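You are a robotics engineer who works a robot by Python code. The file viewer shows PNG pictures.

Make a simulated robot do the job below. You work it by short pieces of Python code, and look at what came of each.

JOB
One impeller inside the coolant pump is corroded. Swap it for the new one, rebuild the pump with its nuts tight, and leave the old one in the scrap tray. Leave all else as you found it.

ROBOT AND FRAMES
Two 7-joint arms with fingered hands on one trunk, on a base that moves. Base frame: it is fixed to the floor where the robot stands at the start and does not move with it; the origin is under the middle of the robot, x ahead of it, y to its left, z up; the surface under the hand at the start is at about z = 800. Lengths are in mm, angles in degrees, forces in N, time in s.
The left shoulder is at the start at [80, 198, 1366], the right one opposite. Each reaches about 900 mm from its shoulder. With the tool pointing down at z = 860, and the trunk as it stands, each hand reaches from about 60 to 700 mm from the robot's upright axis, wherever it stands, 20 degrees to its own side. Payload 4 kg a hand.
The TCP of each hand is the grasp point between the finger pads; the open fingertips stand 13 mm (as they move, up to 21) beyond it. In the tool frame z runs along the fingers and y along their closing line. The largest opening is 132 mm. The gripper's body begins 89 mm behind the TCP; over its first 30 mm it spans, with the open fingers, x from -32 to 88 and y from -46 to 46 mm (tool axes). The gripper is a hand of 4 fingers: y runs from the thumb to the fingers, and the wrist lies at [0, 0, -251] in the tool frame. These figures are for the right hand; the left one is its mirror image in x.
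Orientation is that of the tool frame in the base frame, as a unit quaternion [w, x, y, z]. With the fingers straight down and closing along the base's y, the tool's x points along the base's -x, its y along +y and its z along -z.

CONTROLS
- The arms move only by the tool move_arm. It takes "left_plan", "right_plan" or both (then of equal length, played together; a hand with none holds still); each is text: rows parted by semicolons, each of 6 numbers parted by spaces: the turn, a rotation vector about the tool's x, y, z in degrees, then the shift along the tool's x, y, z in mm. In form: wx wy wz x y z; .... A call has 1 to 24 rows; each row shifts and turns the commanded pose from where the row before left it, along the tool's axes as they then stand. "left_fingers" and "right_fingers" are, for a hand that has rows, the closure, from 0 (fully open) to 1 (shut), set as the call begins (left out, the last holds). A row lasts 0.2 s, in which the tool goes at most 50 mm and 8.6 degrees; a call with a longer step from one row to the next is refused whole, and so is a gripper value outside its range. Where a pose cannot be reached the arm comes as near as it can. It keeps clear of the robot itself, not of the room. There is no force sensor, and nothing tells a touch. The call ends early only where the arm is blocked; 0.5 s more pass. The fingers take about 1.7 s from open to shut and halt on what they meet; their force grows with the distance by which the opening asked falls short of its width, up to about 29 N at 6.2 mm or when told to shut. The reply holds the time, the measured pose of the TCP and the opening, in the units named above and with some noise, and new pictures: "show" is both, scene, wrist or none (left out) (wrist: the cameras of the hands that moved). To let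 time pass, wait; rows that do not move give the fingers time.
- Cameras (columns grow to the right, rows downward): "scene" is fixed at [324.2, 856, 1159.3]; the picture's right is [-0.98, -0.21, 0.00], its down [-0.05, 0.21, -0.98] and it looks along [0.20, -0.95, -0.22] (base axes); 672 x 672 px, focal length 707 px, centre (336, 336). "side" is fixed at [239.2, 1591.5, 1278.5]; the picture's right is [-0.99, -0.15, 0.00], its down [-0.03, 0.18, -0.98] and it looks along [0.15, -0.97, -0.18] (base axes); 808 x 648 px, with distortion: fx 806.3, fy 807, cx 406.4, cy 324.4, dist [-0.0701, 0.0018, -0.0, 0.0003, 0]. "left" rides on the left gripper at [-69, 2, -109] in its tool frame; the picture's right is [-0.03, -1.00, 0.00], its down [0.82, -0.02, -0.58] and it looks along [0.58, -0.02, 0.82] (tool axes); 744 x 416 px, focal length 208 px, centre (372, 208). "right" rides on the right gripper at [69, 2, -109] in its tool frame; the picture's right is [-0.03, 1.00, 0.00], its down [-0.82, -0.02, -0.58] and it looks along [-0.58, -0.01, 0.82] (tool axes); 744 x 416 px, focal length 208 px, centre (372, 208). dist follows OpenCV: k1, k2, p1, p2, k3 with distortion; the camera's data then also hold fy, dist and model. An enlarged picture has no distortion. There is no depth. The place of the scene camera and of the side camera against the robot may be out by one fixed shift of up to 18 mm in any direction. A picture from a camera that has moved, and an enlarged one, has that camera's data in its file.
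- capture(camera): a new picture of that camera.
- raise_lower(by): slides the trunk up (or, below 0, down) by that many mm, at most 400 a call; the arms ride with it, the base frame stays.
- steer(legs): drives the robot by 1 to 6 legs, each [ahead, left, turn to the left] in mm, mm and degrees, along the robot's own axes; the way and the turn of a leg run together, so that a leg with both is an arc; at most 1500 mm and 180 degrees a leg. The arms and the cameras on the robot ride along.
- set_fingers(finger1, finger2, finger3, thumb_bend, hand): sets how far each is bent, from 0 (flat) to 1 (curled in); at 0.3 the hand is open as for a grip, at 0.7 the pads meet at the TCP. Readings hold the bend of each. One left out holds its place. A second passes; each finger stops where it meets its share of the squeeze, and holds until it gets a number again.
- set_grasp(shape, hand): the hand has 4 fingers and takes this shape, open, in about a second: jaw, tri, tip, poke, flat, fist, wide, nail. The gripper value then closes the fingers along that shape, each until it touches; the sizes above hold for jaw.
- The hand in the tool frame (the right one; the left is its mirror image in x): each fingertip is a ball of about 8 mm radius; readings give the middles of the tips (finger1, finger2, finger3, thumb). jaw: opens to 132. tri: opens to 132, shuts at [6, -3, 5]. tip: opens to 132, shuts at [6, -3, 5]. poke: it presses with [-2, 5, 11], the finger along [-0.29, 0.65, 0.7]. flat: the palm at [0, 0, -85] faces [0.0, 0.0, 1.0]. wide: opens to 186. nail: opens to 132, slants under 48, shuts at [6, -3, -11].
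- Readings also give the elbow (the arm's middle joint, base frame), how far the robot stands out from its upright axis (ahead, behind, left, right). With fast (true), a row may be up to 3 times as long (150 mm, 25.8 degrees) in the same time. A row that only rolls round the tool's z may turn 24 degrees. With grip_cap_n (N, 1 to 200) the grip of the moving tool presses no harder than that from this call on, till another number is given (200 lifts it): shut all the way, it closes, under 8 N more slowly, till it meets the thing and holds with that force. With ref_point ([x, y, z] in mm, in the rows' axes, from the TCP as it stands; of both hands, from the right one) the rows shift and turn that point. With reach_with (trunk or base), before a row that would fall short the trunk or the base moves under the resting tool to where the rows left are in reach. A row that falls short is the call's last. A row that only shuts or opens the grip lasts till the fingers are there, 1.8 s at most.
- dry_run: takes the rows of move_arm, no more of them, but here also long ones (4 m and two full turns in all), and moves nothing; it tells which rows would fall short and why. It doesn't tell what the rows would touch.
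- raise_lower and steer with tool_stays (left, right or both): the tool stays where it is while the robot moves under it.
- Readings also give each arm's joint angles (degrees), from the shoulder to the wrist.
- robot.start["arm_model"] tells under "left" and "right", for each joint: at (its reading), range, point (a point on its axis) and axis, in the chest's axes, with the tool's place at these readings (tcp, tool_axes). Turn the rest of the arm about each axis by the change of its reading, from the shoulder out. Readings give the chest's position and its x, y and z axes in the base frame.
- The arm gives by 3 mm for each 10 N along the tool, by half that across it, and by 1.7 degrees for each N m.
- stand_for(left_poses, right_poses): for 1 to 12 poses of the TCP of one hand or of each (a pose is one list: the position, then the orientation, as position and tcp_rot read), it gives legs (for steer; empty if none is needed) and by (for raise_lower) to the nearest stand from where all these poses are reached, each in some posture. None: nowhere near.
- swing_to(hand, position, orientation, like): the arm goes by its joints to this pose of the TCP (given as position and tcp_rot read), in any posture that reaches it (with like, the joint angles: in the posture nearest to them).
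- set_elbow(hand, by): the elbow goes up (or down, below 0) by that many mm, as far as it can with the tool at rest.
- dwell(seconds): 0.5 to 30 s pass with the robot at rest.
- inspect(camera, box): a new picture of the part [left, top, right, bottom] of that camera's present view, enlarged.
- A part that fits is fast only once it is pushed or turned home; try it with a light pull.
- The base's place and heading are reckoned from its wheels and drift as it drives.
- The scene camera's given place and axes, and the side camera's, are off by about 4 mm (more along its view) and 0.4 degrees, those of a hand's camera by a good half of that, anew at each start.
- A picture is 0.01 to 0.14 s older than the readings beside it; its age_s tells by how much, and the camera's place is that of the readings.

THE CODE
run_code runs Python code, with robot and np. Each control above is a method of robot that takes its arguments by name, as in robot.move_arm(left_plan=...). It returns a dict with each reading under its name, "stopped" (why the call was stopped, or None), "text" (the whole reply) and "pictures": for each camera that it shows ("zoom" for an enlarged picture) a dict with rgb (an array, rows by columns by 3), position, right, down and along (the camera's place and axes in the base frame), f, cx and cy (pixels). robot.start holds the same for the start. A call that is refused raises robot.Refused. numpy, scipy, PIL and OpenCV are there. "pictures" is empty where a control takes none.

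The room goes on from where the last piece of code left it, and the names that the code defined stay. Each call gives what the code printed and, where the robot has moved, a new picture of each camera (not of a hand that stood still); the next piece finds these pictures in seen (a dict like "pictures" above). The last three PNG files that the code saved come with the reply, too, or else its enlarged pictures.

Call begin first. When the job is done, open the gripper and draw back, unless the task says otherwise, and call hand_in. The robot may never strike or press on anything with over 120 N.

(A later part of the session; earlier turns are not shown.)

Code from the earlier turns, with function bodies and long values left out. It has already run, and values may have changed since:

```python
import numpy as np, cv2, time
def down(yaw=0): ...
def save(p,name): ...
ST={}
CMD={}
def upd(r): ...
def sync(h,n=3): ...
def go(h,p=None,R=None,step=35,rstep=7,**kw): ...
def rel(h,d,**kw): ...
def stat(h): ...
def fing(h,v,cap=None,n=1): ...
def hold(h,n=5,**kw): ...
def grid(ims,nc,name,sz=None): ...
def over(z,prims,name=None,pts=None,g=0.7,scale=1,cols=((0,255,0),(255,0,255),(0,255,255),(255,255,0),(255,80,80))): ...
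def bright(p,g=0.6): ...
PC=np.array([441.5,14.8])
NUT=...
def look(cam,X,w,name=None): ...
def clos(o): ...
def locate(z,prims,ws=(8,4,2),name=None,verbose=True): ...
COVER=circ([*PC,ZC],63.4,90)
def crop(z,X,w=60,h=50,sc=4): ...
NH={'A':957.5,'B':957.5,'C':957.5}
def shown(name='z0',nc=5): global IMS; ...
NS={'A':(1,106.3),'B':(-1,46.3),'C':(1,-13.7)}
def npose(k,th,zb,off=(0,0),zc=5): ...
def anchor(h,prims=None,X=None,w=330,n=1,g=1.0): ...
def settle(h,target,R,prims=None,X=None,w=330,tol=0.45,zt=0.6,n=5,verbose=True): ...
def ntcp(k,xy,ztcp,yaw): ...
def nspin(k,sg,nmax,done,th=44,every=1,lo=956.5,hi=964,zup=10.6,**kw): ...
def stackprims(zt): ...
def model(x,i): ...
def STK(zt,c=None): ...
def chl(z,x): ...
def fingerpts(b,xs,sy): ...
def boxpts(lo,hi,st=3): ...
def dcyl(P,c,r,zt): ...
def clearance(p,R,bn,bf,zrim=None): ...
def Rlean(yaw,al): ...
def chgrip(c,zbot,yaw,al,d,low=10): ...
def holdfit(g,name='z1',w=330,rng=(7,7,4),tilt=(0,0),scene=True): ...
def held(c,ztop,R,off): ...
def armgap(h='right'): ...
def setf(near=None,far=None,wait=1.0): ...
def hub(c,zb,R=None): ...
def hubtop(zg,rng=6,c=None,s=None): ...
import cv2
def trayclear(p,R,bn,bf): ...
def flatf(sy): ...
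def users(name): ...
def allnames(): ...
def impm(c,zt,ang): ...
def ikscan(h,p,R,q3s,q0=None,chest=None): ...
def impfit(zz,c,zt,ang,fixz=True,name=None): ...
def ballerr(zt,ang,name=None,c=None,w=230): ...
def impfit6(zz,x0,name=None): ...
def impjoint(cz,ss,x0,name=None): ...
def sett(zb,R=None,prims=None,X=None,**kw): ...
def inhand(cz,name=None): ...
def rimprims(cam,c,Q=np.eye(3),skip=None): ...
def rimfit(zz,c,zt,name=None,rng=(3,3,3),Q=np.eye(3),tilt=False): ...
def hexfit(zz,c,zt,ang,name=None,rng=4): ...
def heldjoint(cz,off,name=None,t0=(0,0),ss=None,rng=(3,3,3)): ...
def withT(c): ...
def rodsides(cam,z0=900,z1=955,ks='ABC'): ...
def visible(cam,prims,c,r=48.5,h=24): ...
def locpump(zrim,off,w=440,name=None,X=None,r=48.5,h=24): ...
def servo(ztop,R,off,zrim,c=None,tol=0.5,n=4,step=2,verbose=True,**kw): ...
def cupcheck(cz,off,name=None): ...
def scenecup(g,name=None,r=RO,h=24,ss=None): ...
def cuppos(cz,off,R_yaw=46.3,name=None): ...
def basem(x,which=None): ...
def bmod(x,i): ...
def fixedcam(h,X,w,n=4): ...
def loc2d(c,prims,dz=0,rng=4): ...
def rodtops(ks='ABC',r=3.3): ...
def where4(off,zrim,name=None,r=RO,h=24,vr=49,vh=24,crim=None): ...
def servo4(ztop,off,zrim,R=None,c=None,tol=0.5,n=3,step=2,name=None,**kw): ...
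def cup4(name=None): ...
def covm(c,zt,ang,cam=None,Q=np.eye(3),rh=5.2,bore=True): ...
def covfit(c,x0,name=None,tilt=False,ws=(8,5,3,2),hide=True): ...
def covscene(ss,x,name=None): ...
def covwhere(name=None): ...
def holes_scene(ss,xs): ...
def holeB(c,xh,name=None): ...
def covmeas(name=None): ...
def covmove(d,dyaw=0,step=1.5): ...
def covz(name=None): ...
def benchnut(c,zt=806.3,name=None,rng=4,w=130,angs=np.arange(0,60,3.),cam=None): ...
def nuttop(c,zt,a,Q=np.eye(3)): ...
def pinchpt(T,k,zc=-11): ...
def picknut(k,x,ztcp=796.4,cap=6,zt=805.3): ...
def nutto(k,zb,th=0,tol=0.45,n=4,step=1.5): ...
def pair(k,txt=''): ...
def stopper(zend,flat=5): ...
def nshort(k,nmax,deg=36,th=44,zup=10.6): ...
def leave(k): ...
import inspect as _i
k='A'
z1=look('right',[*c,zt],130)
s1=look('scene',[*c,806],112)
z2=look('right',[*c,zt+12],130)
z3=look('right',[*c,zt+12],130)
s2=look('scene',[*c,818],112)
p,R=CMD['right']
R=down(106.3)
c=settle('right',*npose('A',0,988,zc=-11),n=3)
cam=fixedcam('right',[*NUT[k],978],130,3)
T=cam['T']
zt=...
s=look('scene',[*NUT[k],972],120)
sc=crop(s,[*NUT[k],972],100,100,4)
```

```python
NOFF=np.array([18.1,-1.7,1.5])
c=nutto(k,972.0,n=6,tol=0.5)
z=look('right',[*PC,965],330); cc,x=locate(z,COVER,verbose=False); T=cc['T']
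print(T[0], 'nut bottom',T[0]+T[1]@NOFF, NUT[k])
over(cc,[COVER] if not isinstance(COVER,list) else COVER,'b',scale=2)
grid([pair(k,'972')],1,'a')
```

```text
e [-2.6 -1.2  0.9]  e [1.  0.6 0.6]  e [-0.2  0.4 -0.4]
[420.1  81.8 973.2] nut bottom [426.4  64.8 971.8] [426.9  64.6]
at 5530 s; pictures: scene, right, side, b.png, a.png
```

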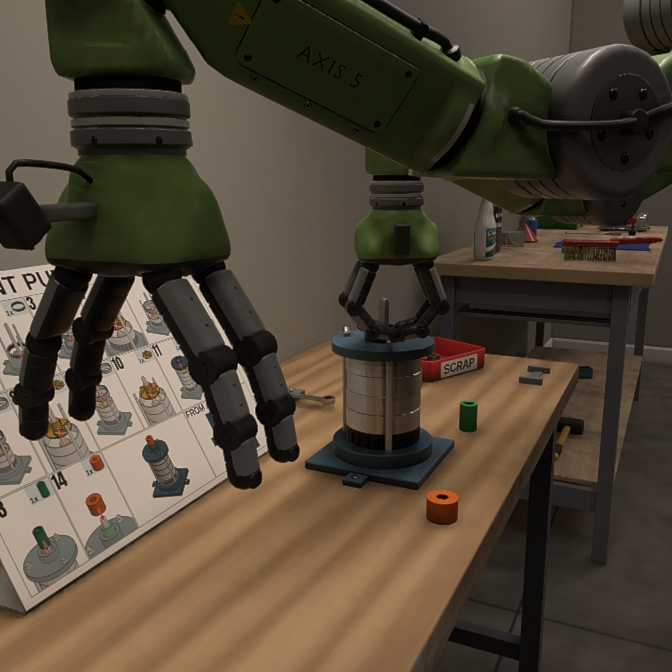

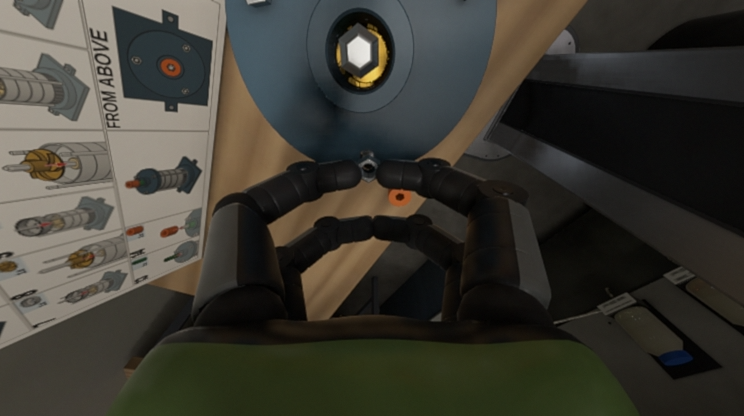

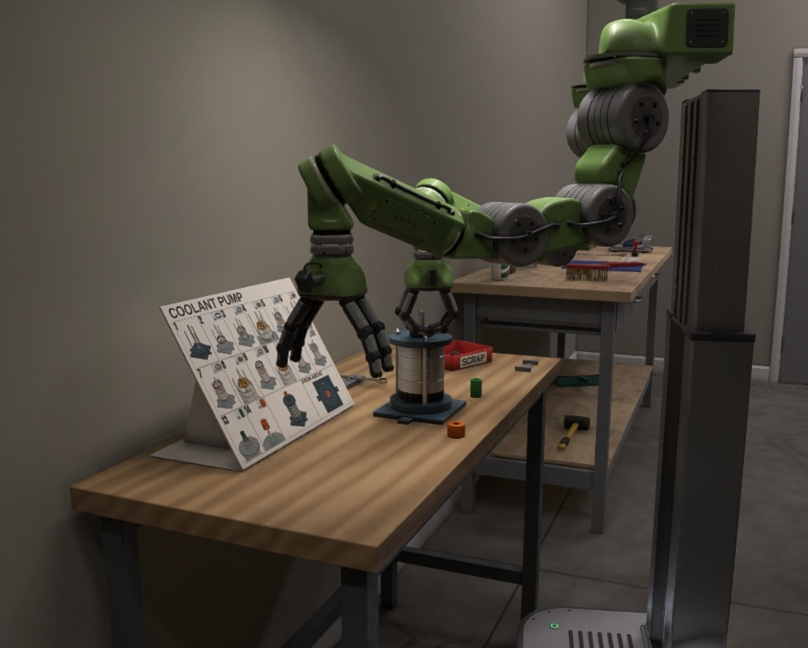

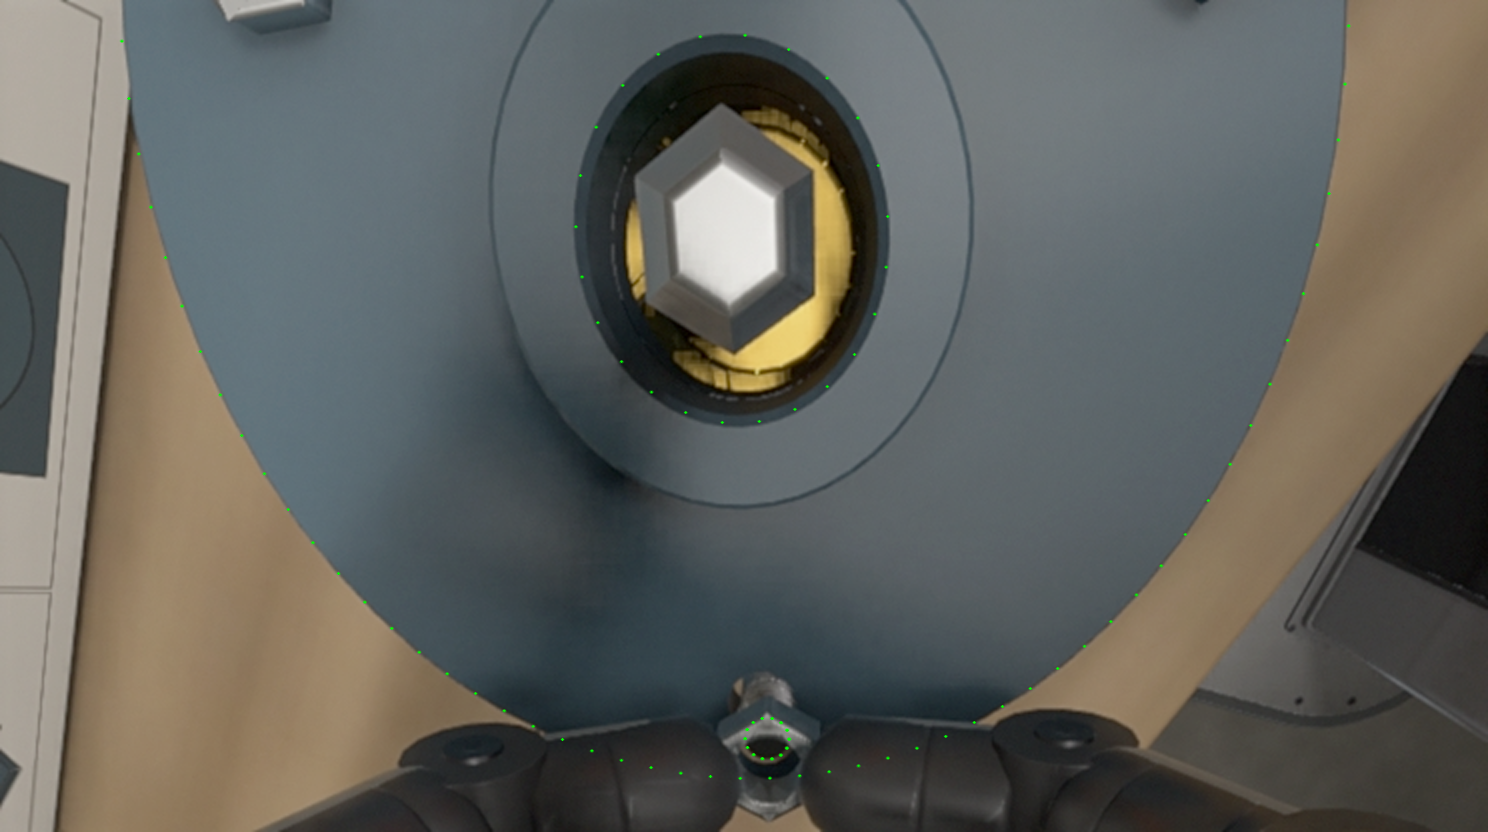

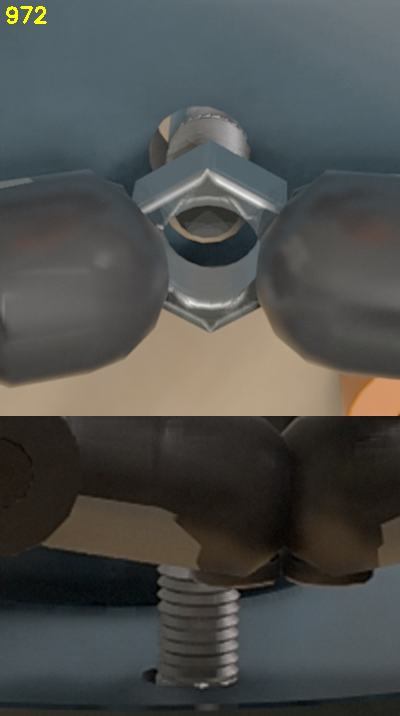

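```python
ims=[]
for zb in (970,968,966):
    nutto(k,zb,n=0,step=0.7); c,e=anchor('right',g=0.5); T=c['T']; print(zb,np.round(e,2),T[0]+T[1]@NOFF,ST['right_fingertips']); ims.append(pair(k,str(zb)))
    if np.linalg.norm(e[:2])>1.6: print('off'); break
grid(ims,3,'a')
```

```text
970 [-0.2 -0.7 -0.2] [426.7  63.9 969.9] [[17.1, 10.0, -10.3], [-17.3, 5.7, -12.0], [-17.8, -5.7, -12.1], [18.7, -12.8, -9.7]]
968 [-0.5 -0.4  0.5] [426.6  64.2 968.5] [[17.1, 10.0, -10.3], [-17.3, 5.7, -12.0], [-17.8, -5.7, -12.1], [18.7, -12.8, -9.7]]
966 [ 0.1 -0.1 -0.3] [426.9  64.4 965.7] [[16.9, 10.0, -10.1], [-17.4, 7.9, -12.2], [-17.8, -5.7, -12.1], [18.0, -13.2, -10.3]]
at 5533 s; pictures: scene, right, side, a.png
```

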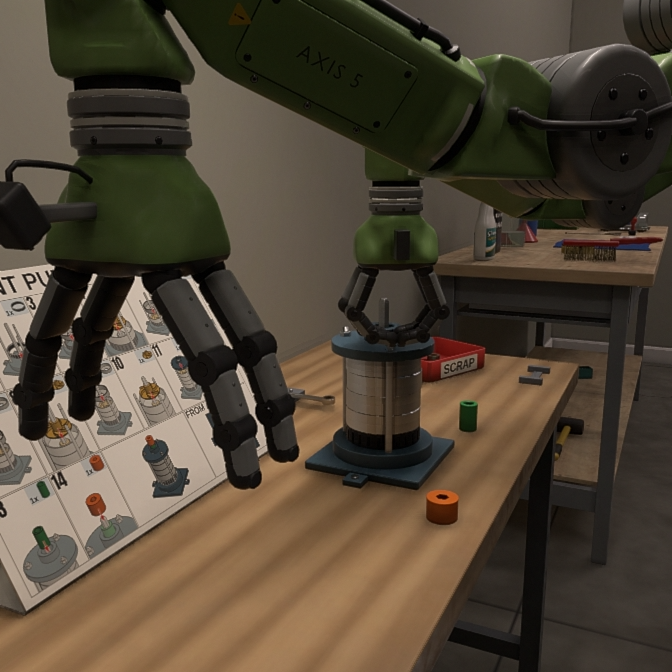

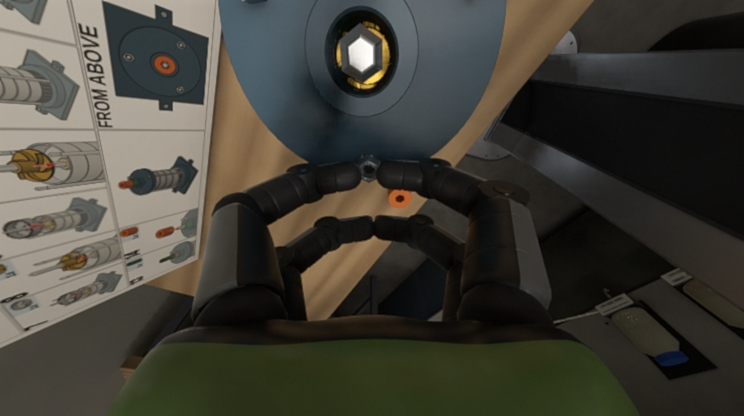

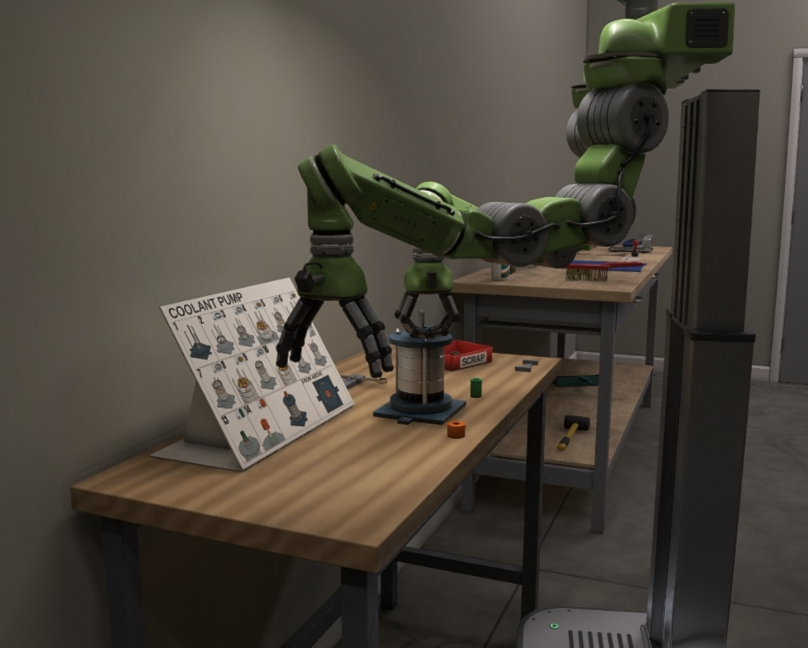

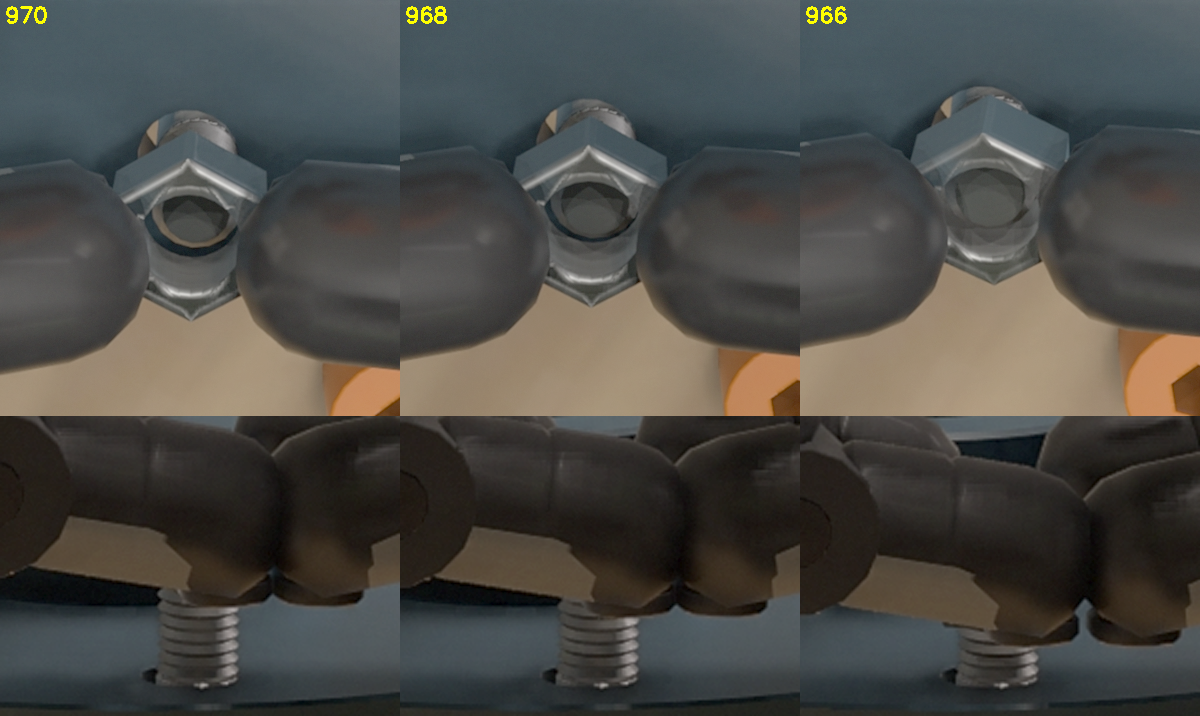

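```python
ims=[]
nutto(k,963.3,n=0,step=0.8); c,e=anchor('right',g=0.4); print(np.round(e,2)); ims.append(pair(k,'963.3'))
fing('right',clos(23),cap=10,n=4); ims.append(pair(k,'open'))
go('right',*npose(k,0,976,zc=-11),step=3); ims.append(pair(k,'up'))
grid(ims,3,'a')
```

```text
[1.2 0.6 0.3]
at 5537 s; pictures: scene, right, side, a.png
```

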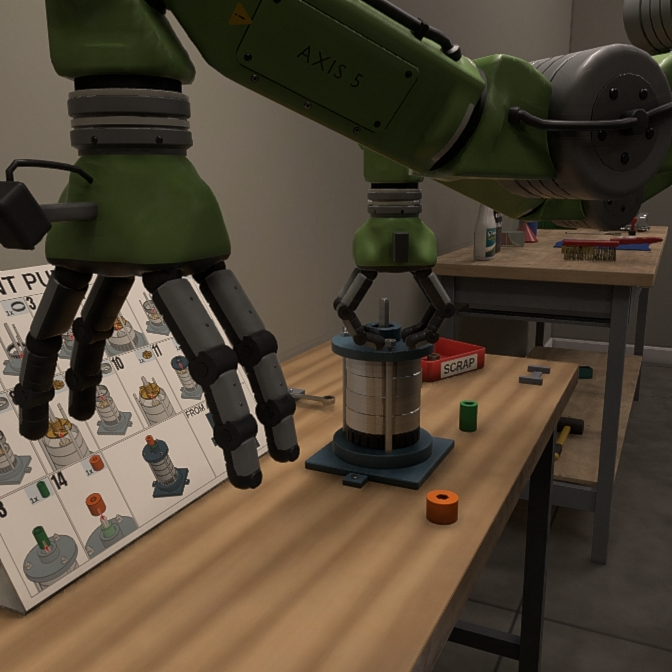

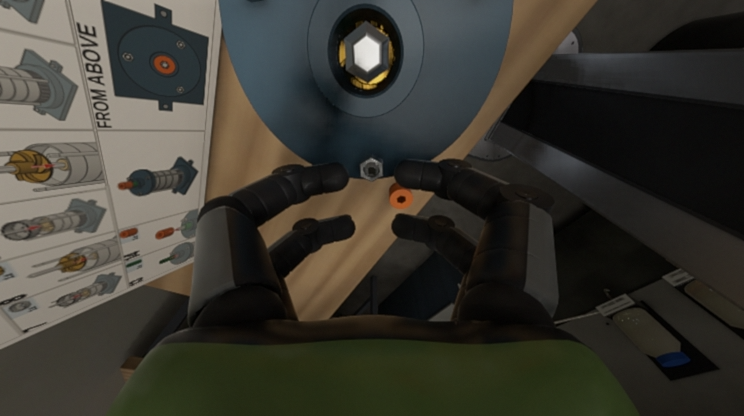

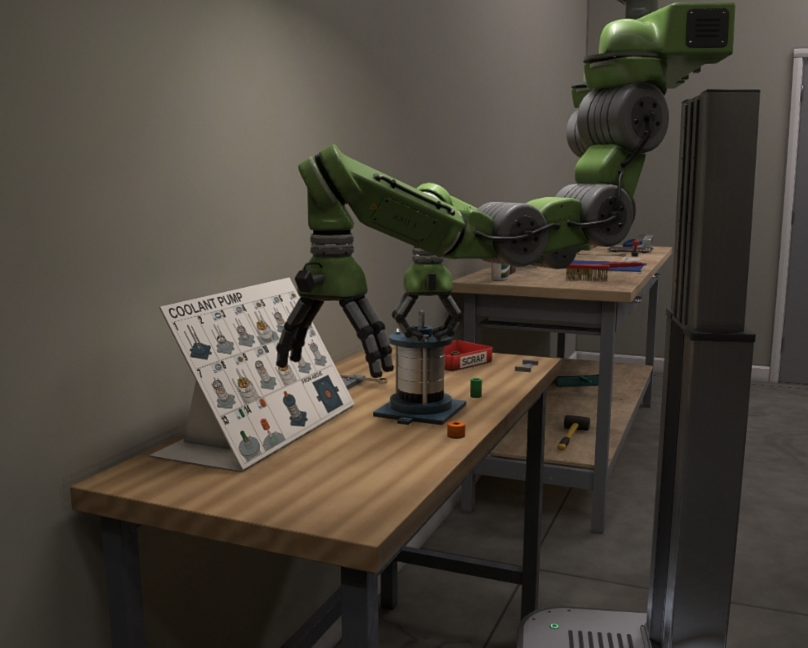

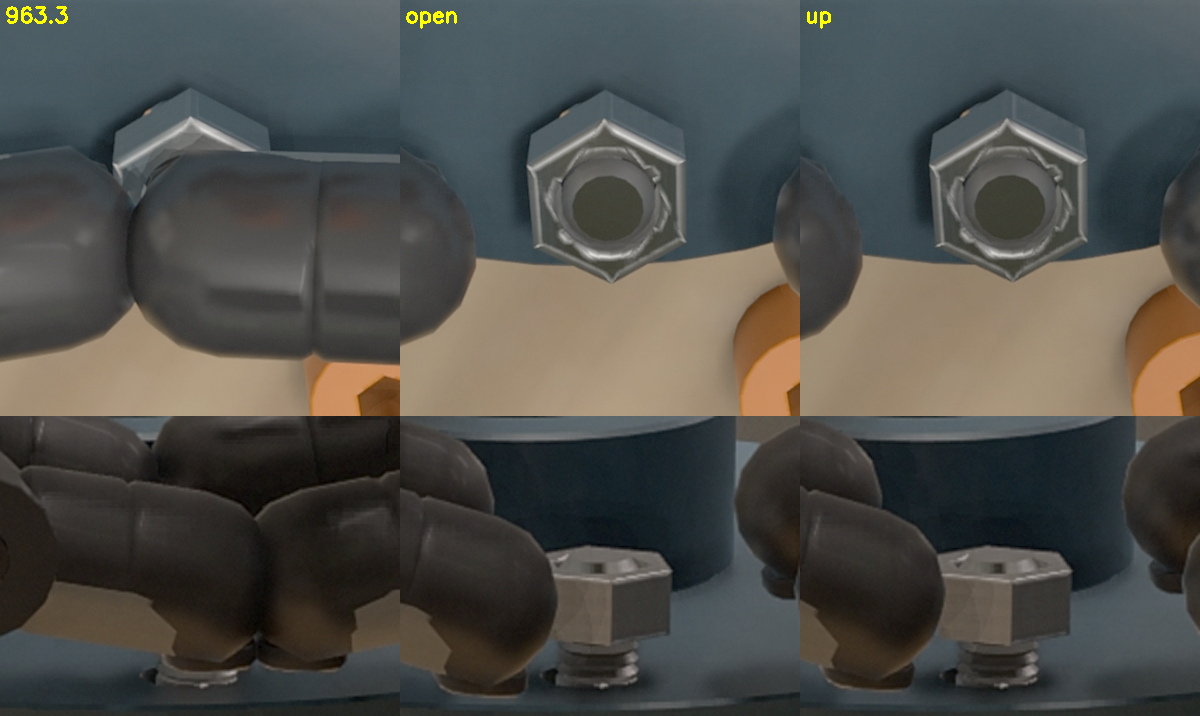

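```python
go('right',*npose(k,0,995,zc=-11),step=5)
r=robot.raise_lower(by=58); upd(r); sync('right',3); sync('left',1); stat('right'); stat('left')
go('right',*npose(k,0,990,zc=-11),step=10); anchor('right',g=1.0)
go('right',*npose(k,0,976,zc=-11),step=4)
NH[k]=962; IMS=[]
nspin(k,-1,6,lambda log:False); shown('a',4)
```

```text
right pos [ 421.3   82.7 1041.9] err [ 0.1  0.  -0. ] [0. 0. 0.] open 22.2 q [-39.3, -6.6, 65.9, 54.1, 118.7, 149.5, -38.7] chest 1426.3 t 5541.4
left pos [ 499.7  521.3 1077. ] err [0. 0. 0.] [0. 0. 0.] open 131.7 q [37.7, 21.6, 48.2, 42.8, 120.0, 147.9, -112.9] chest 1426.3 t 5541.4
0 t0 0 aim [ 0.4 -0.2  0.3] pinch 7.2 err [ 0.5 -0.5  0.7] nut [961.7, 32.0, 0.92]
1 t0 16 aim [-0.3 -0.2 -1.1] pinch 8.4 err [-0.8  0.8  0.8] nut [961.5, 32.0, 0.93]
2 t0 16 aim [-0.  -0.5 -0.5] pinch 7.1 err [0.9 1.2 2. ] nut [961.3, 30.0, 0.92]
3 t0 14 aim [-1.1 -0.   0.4] pinch 7.7 err [0.2 1.9 1.7] nut [961.2, 34.0, 0.93]
4 t0 18 aim [ 0.1 -0.2  0.8] pinch 7.0 err [-0.3  0.7  0.4] nut [960.9, 30.0, 0.94]
5 t0 14 aim [-0.2  0.1 -0.1] pinch 8.8 err [0.6 0.3 0.3] nut [960.7, 34.0, 0.95]
at 5595 s; pictures: scene, right, left, side, a.png
```

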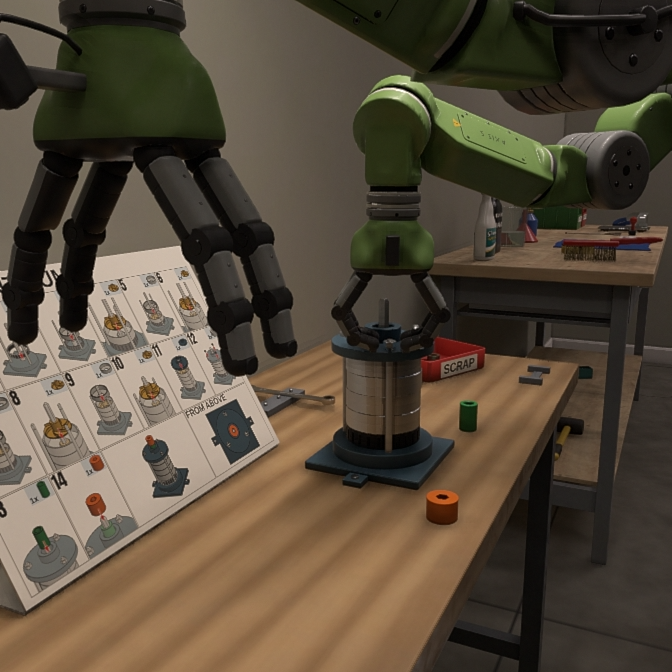

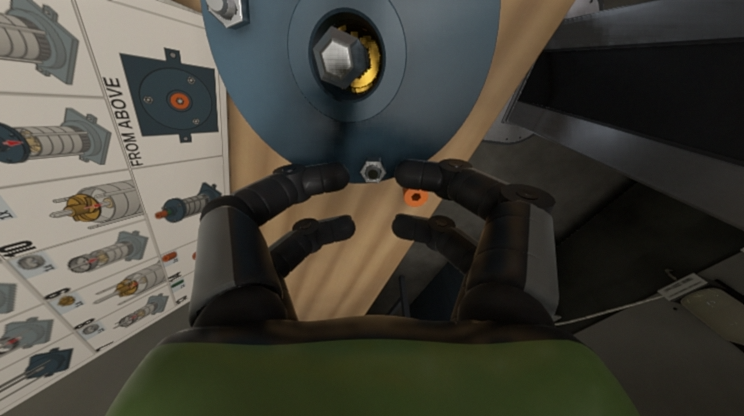

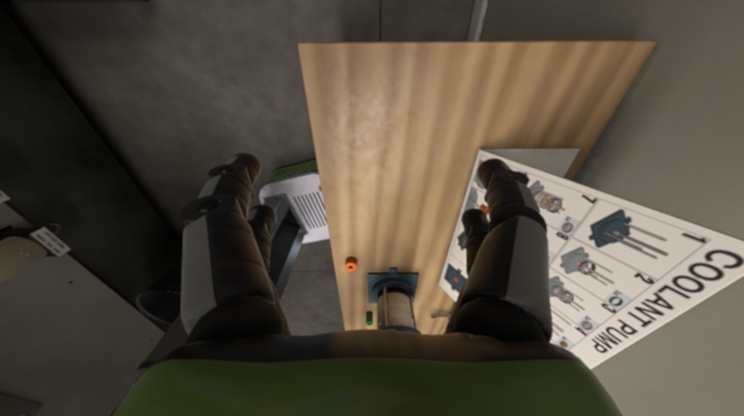

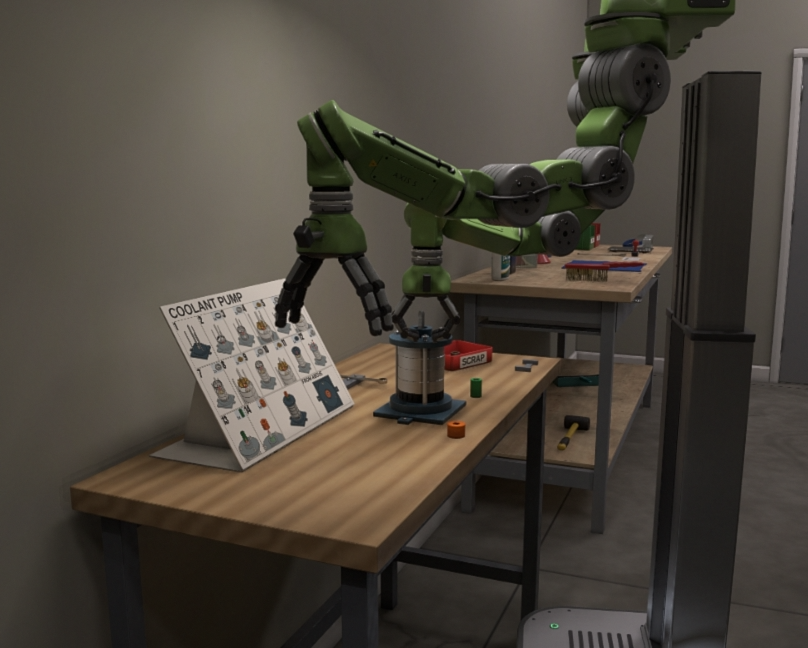

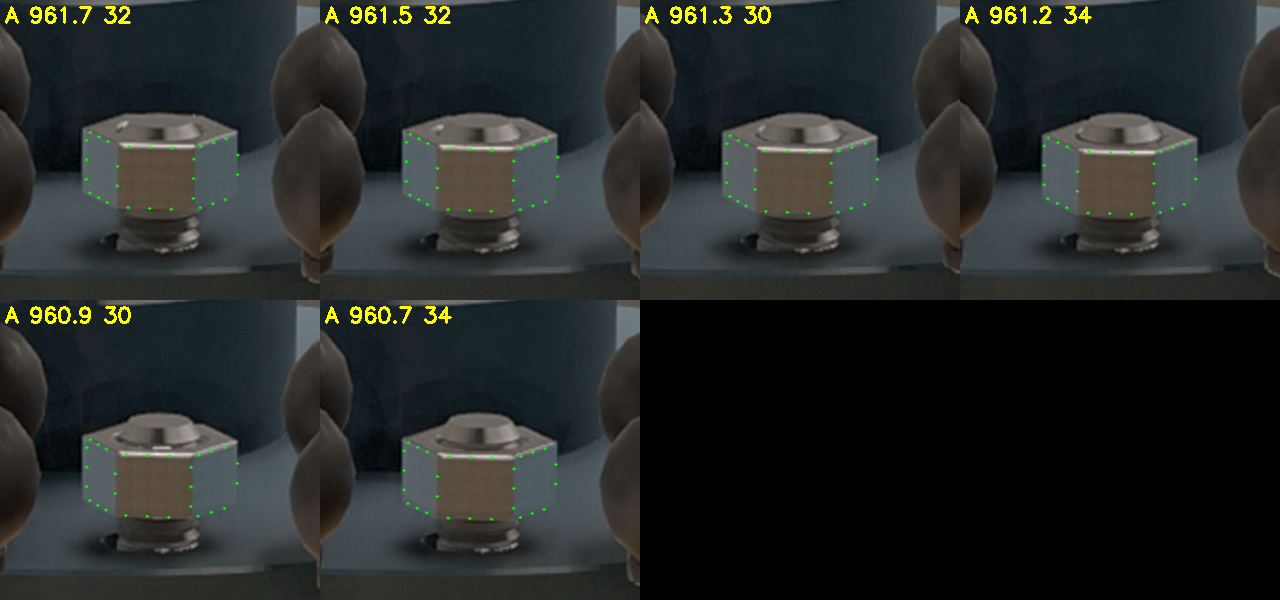

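```python
ok=nspin(k,-1,20,stopper(957.6),every=3)
if ok: print(nshort(k,10))
shown('a',4)
```

```text
0 t0 18 aim [ 0.7  0.7 -0.7] pinch 7.2 err [-0.   0.9  2.1] nut [960.6, 30.0, 0.89]
1 t0 14 aim [0.1 0.3 0.8] pinch 7.2 err [-0.7  1.7  0.9] nut [960.3, 34.0, 0.9]
2 t0 18 aim [ 0.1  0.1 -0.6] pinch 7.0 err [-0.2  1.1  1.5] nut [960.2, 32.0, 0.9]
3 t0 16 aim [-0.9 -0.2 -0.9] pinch 6.7 err [0.1 1.4 1.9] nut [959.9, 32.0, 0.86]
4 t0 16 aim [ 0.7 -0.9  0.3] pinch 8.4 err [-0.9  0.6  2.4] nut [959.6, 32.0, 0.9]
5 t0 16 aim [-0.1 -1.1  0.2] pinch 6.9 err [-1.4  1.1  2. ] nut [959.5, 34.0, 0.87]
6 t0 18 aim [-1.8  0.6  0.6] pinch 7.3 err [-0.  -0.6  1.8] nut [959.3, 32.0, 0.89]
7 t0 16 aim [-0.9 -0.3 -0.6] pinch 7.1 err [1.1 0.9 2.8] nut [959.0, 32.0, 0.91]
8 t0 16 aim [-0.  -1.2  0.1] pinch 6.5 err [-0.1  1.6  3.6] nut [958.8, 32.0, 0.93]
9 t0 16 aim [-0.1 -0.5 -0.4] pinch 7.4 err [1.7 0.8 2.4] nut [958.6, 32.0, 0.89]
10 t0 16 aim [-0.9  0.5  0. ] pinch 7.2 err [-0.3  0.7  1.4] nut [958.4, 32.0, 0.93]
11 t0 16 aim [-1.  -0.6 -0. ] pinch 6.8 err [-1.   1.4  1.4] nut [958.3, 34.0, 0.93]
12 t0 18 aim [-0.3  0.3 -0.2] pinch 7.4 err [0.5 0.5 2.3] nut [958.1, 34.0, 0.91]
13 t0 18 aim [-0.7  0.2  0.6] pinch 7.9 err [ 1.5 -1.8  1.5] nut [957.6, 32.0, 0.9]
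14 t0 16 aim [ 0.7 -0.9 -0.1] pinch 7.7 err [-0.  -1.1  1.2] nut [957.6, 32.0, 0.92]
0 t0 16 d 36 pinch 6.7 err [-0.9 -0.2  1.6] nut [957.8, 0.0, 0.96] turned 32.0 total 32.0
1 t0 44 d 36 pinch 8.2 err [ 2.  -0.2  0.5] nut [957.4, 24.0, 0.93] turned 36.0 total 68.0
2 t0 8 d 36 pinch 8.2 err [-0.9  1.3  1.4] nut [957.3, 48.0, 0.95] turned 36.0 total 104.0
3 t0 32 d 36 pinch 8.2 err [0.3 0.3 2.1] nut [957.4, 12.0, 0.99] turned 36.0 total 140.0
4 t0 -4 d 36 pinch 8.6 err [-0.1  0.7  0.3] nut [957.1, 34.0, 0.84] turned 38.0 total 178.0
5 t0 18 d 36 pinch 7.9 err [ 0.6  0.4 -0.1] nut [957.3, 2.0, 0.97] turned 32.0 total 210.0
6 t0 46 d 36 pinch 8.9 err [-0.5  1.6  1.8] nut [957.0, 38.0, 0.84] turned 24.0 total 234.0
7 t0 22 d 36 pinch 9.0 err [0.6 0.6 2. ] nut [956.9, 36.0, 0.83] turned 2.0 total 236.0
((np.float64(956.9), np.float64(36.0), 0.83), np.float64(236.0))
at 5783 s; pictures: scene, side, a.png
```

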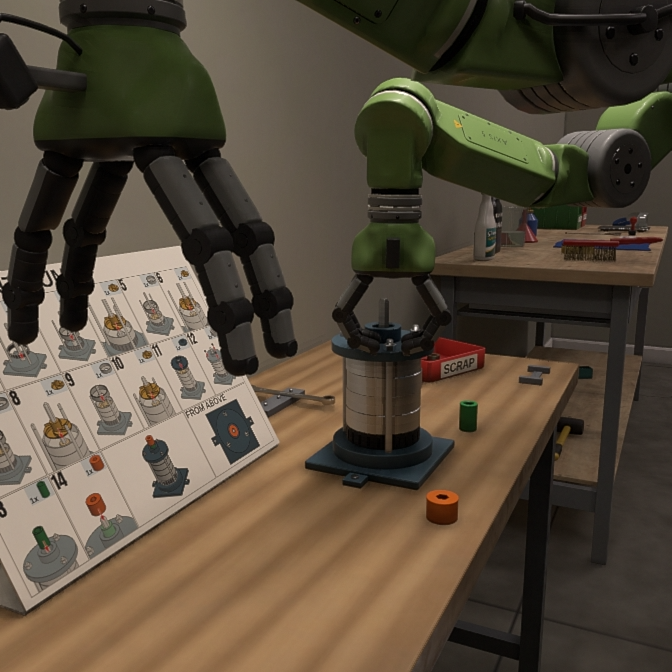

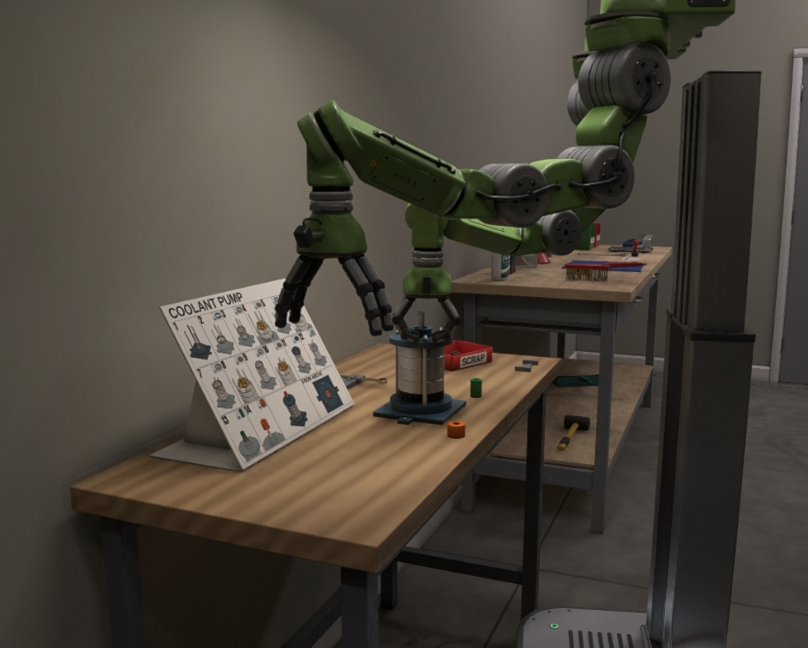

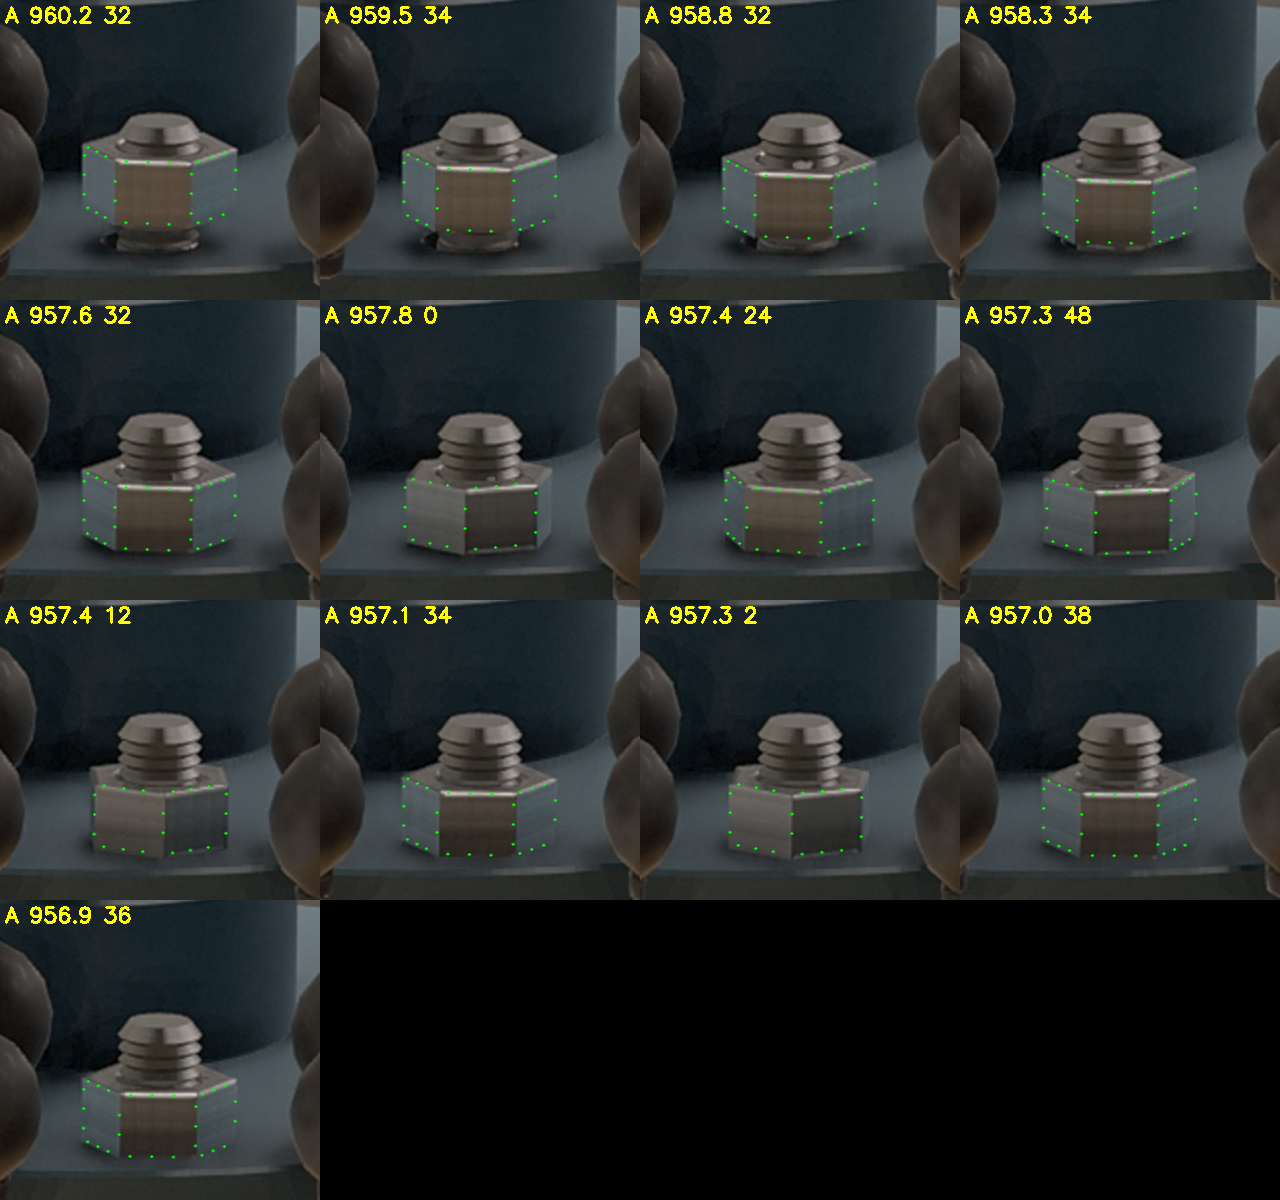

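```python
leave('A'); sync('right',2)
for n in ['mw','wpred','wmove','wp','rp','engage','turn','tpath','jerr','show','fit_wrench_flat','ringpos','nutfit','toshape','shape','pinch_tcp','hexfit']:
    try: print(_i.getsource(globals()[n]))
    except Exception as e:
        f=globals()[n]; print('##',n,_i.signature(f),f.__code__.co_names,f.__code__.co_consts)
for n in ['HP','JH','RH','RINGT','RO','RI','WL','MW','LX0','NANG','NB','ZW0','pins','CAMT','J2','J3','RN','Rn','RP0','SHAPE']:
    print(n, globals().get(n) if n not in('CAMT',) else '')
```

```text
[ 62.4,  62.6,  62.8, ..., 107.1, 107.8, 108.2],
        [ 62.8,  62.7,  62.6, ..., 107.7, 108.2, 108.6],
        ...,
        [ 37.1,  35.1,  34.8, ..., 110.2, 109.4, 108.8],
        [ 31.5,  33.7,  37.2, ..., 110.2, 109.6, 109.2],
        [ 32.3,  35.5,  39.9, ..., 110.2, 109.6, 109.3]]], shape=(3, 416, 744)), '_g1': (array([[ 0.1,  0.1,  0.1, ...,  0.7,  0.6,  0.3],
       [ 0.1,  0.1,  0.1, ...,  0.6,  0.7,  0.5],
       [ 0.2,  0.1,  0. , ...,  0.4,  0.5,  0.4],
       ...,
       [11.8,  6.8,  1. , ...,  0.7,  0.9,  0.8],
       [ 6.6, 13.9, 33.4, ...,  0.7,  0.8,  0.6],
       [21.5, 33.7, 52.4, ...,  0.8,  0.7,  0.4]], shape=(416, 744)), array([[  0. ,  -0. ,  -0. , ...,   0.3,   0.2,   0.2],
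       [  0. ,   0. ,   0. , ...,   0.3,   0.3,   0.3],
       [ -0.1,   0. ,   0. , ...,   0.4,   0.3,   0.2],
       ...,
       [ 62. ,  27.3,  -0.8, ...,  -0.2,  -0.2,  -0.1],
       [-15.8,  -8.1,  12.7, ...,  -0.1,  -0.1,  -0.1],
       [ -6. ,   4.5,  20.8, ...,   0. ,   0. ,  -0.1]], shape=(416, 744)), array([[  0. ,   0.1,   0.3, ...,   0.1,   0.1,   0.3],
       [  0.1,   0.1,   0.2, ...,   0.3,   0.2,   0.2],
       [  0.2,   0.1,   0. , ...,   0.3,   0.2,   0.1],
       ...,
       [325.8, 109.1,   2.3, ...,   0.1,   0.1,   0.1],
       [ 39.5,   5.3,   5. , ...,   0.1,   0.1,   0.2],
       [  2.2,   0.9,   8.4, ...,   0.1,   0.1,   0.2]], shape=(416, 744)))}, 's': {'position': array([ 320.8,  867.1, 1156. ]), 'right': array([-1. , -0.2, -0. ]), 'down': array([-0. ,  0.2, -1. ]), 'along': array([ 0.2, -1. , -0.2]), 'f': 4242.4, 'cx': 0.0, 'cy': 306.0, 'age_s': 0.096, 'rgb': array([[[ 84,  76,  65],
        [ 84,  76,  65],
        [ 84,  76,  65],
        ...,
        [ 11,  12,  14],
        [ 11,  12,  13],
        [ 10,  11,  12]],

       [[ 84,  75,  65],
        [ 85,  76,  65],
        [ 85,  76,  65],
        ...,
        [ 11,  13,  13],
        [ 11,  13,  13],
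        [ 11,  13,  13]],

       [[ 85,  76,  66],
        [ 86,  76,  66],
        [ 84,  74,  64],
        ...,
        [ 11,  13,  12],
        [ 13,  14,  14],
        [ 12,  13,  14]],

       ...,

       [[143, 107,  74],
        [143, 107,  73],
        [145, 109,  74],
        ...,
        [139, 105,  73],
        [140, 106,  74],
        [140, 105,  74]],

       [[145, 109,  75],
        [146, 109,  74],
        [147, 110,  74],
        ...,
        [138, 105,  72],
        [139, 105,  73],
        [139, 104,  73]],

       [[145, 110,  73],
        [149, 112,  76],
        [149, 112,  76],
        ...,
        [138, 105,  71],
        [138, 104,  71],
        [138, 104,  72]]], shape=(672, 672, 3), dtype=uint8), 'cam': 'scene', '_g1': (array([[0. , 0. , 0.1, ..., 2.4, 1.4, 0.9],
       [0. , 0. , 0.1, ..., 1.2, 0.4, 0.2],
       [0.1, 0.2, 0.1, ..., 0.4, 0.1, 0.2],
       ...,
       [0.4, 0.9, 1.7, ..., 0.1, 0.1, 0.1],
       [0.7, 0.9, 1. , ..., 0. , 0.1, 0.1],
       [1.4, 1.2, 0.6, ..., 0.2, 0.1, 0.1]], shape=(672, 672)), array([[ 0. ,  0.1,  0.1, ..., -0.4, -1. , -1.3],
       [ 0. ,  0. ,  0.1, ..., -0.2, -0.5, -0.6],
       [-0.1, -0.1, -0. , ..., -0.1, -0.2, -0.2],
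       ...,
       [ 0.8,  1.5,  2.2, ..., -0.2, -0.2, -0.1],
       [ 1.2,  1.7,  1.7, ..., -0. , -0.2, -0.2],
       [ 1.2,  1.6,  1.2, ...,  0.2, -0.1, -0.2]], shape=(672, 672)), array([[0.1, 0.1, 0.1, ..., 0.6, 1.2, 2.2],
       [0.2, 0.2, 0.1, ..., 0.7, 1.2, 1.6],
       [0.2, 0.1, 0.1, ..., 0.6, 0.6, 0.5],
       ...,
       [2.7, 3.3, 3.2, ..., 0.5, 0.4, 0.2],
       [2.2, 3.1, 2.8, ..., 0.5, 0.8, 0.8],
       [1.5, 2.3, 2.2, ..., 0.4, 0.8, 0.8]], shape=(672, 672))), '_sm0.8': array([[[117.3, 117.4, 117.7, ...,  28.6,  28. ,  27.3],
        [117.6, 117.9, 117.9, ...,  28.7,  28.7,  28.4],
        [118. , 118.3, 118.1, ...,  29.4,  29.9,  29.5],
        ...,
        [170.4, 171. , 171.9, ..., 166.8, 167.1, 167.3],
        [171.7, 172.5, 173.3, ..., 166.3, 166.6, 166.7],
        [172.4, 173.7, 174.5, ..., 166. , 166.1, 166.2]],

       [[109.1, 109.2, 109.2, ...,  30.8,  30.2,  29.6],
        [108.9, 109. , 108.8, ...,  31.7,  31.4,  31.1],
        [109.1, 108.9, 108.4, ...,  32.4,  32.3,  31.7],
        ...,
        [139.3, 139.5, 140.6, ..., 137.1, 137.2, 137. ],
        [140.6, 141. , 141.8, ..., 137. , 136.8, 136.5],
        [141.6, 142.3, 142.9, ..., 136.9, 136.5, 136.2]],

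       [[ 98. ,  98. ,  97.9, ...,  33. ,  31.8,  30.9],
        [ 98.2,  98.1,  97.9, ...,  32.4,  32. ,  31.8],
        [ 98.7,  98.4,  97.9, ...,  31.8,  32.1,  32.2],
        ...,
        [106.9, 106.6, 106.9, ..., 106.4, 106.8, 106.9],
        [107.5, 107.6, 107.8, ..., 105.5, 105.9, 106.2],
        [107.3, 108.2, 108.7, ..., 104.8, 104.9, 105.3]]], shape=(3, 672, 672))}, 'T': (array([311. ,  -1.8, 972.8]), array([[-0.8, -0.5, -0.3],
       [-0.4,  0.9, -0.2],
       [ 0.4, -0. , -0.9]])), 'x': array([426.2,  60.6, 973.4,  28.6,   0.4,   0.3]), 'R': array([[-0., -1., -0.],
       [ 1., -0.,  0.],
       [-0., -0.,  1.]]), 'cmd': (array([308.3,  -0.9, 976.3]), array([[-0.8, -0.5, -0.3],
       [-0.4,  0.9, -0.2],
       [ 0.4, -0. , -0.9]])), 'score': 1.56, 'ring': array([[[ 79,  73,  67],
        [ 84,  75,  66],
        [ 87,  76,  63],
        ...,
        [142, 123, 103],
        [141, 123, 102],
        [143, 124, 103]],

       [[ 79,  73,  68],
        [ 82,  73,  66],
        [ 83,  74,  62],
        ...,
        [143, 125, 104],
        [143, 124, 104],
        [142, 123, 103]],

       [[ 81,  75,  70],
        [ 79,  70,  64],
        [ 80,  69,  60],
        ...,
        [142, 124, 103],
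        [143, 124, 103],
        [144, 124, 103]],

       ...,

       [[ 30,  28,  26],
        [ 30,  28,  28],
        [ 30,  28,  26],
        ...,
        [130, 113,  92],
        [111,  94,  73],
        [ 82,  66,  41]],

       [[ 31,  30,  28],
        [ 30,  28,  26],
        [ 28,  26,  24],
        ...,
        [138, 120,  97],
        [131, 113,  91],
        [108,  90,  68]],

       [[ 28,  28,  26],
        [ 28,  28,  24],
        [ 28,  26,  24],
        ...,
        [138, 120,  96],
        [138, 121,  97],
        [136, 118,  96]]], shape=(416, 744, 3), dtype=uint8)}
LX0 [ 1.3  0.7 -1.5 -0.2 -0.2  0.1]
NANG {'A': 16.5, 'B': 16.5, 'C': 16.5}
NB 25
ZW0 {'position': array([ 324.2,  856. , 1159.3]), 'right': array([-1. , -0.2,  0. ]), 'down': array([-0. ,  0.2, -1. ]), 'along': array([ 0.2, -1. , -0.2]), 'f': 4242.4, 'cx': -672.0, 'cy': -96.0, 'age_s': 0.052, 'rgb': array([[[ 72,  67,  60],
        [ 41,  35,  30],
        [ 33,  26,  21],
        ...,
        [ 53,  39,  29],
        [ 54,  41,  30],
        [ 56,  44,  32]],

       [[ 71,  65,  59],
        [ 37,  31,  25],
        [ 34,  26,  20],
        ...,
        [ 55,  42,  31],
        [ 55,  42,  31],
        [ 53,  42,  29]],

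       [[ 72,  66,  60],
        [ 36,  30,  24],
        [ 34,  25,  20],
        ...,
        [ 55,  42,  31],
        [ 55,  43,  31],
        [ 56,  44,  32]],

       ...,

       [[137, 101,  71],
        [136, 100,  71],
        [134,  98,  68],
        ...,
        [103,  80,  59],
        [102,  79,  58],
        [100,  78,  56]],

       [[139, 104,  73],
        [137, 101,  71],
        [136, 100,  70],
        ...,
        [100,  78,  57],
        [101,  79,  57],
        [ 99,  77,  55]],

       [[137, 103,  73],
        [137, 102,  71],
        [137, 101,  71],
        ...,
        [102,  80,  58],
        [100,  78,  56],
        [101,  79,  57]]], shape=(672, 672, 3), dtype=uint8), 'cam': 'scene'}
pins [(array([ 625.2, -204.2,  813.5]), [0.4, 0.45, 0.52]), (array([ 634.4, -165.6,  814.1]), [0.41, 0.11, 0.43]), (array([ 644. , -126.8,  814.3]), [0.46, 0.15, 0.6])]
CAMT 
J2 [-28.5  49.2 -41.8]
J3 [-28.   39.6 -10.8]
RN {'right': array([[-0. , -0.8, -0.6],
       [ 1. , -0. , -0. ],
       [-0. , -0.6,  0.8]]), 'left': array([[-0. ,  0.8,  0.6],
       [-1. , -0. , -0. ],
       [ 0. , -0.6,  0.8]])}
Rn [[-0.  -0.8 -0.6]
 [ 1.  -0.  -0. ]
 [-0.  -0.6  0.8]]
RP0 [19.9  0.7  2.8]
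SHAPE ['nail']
at 5788 s; pictures: scene, right, side
```

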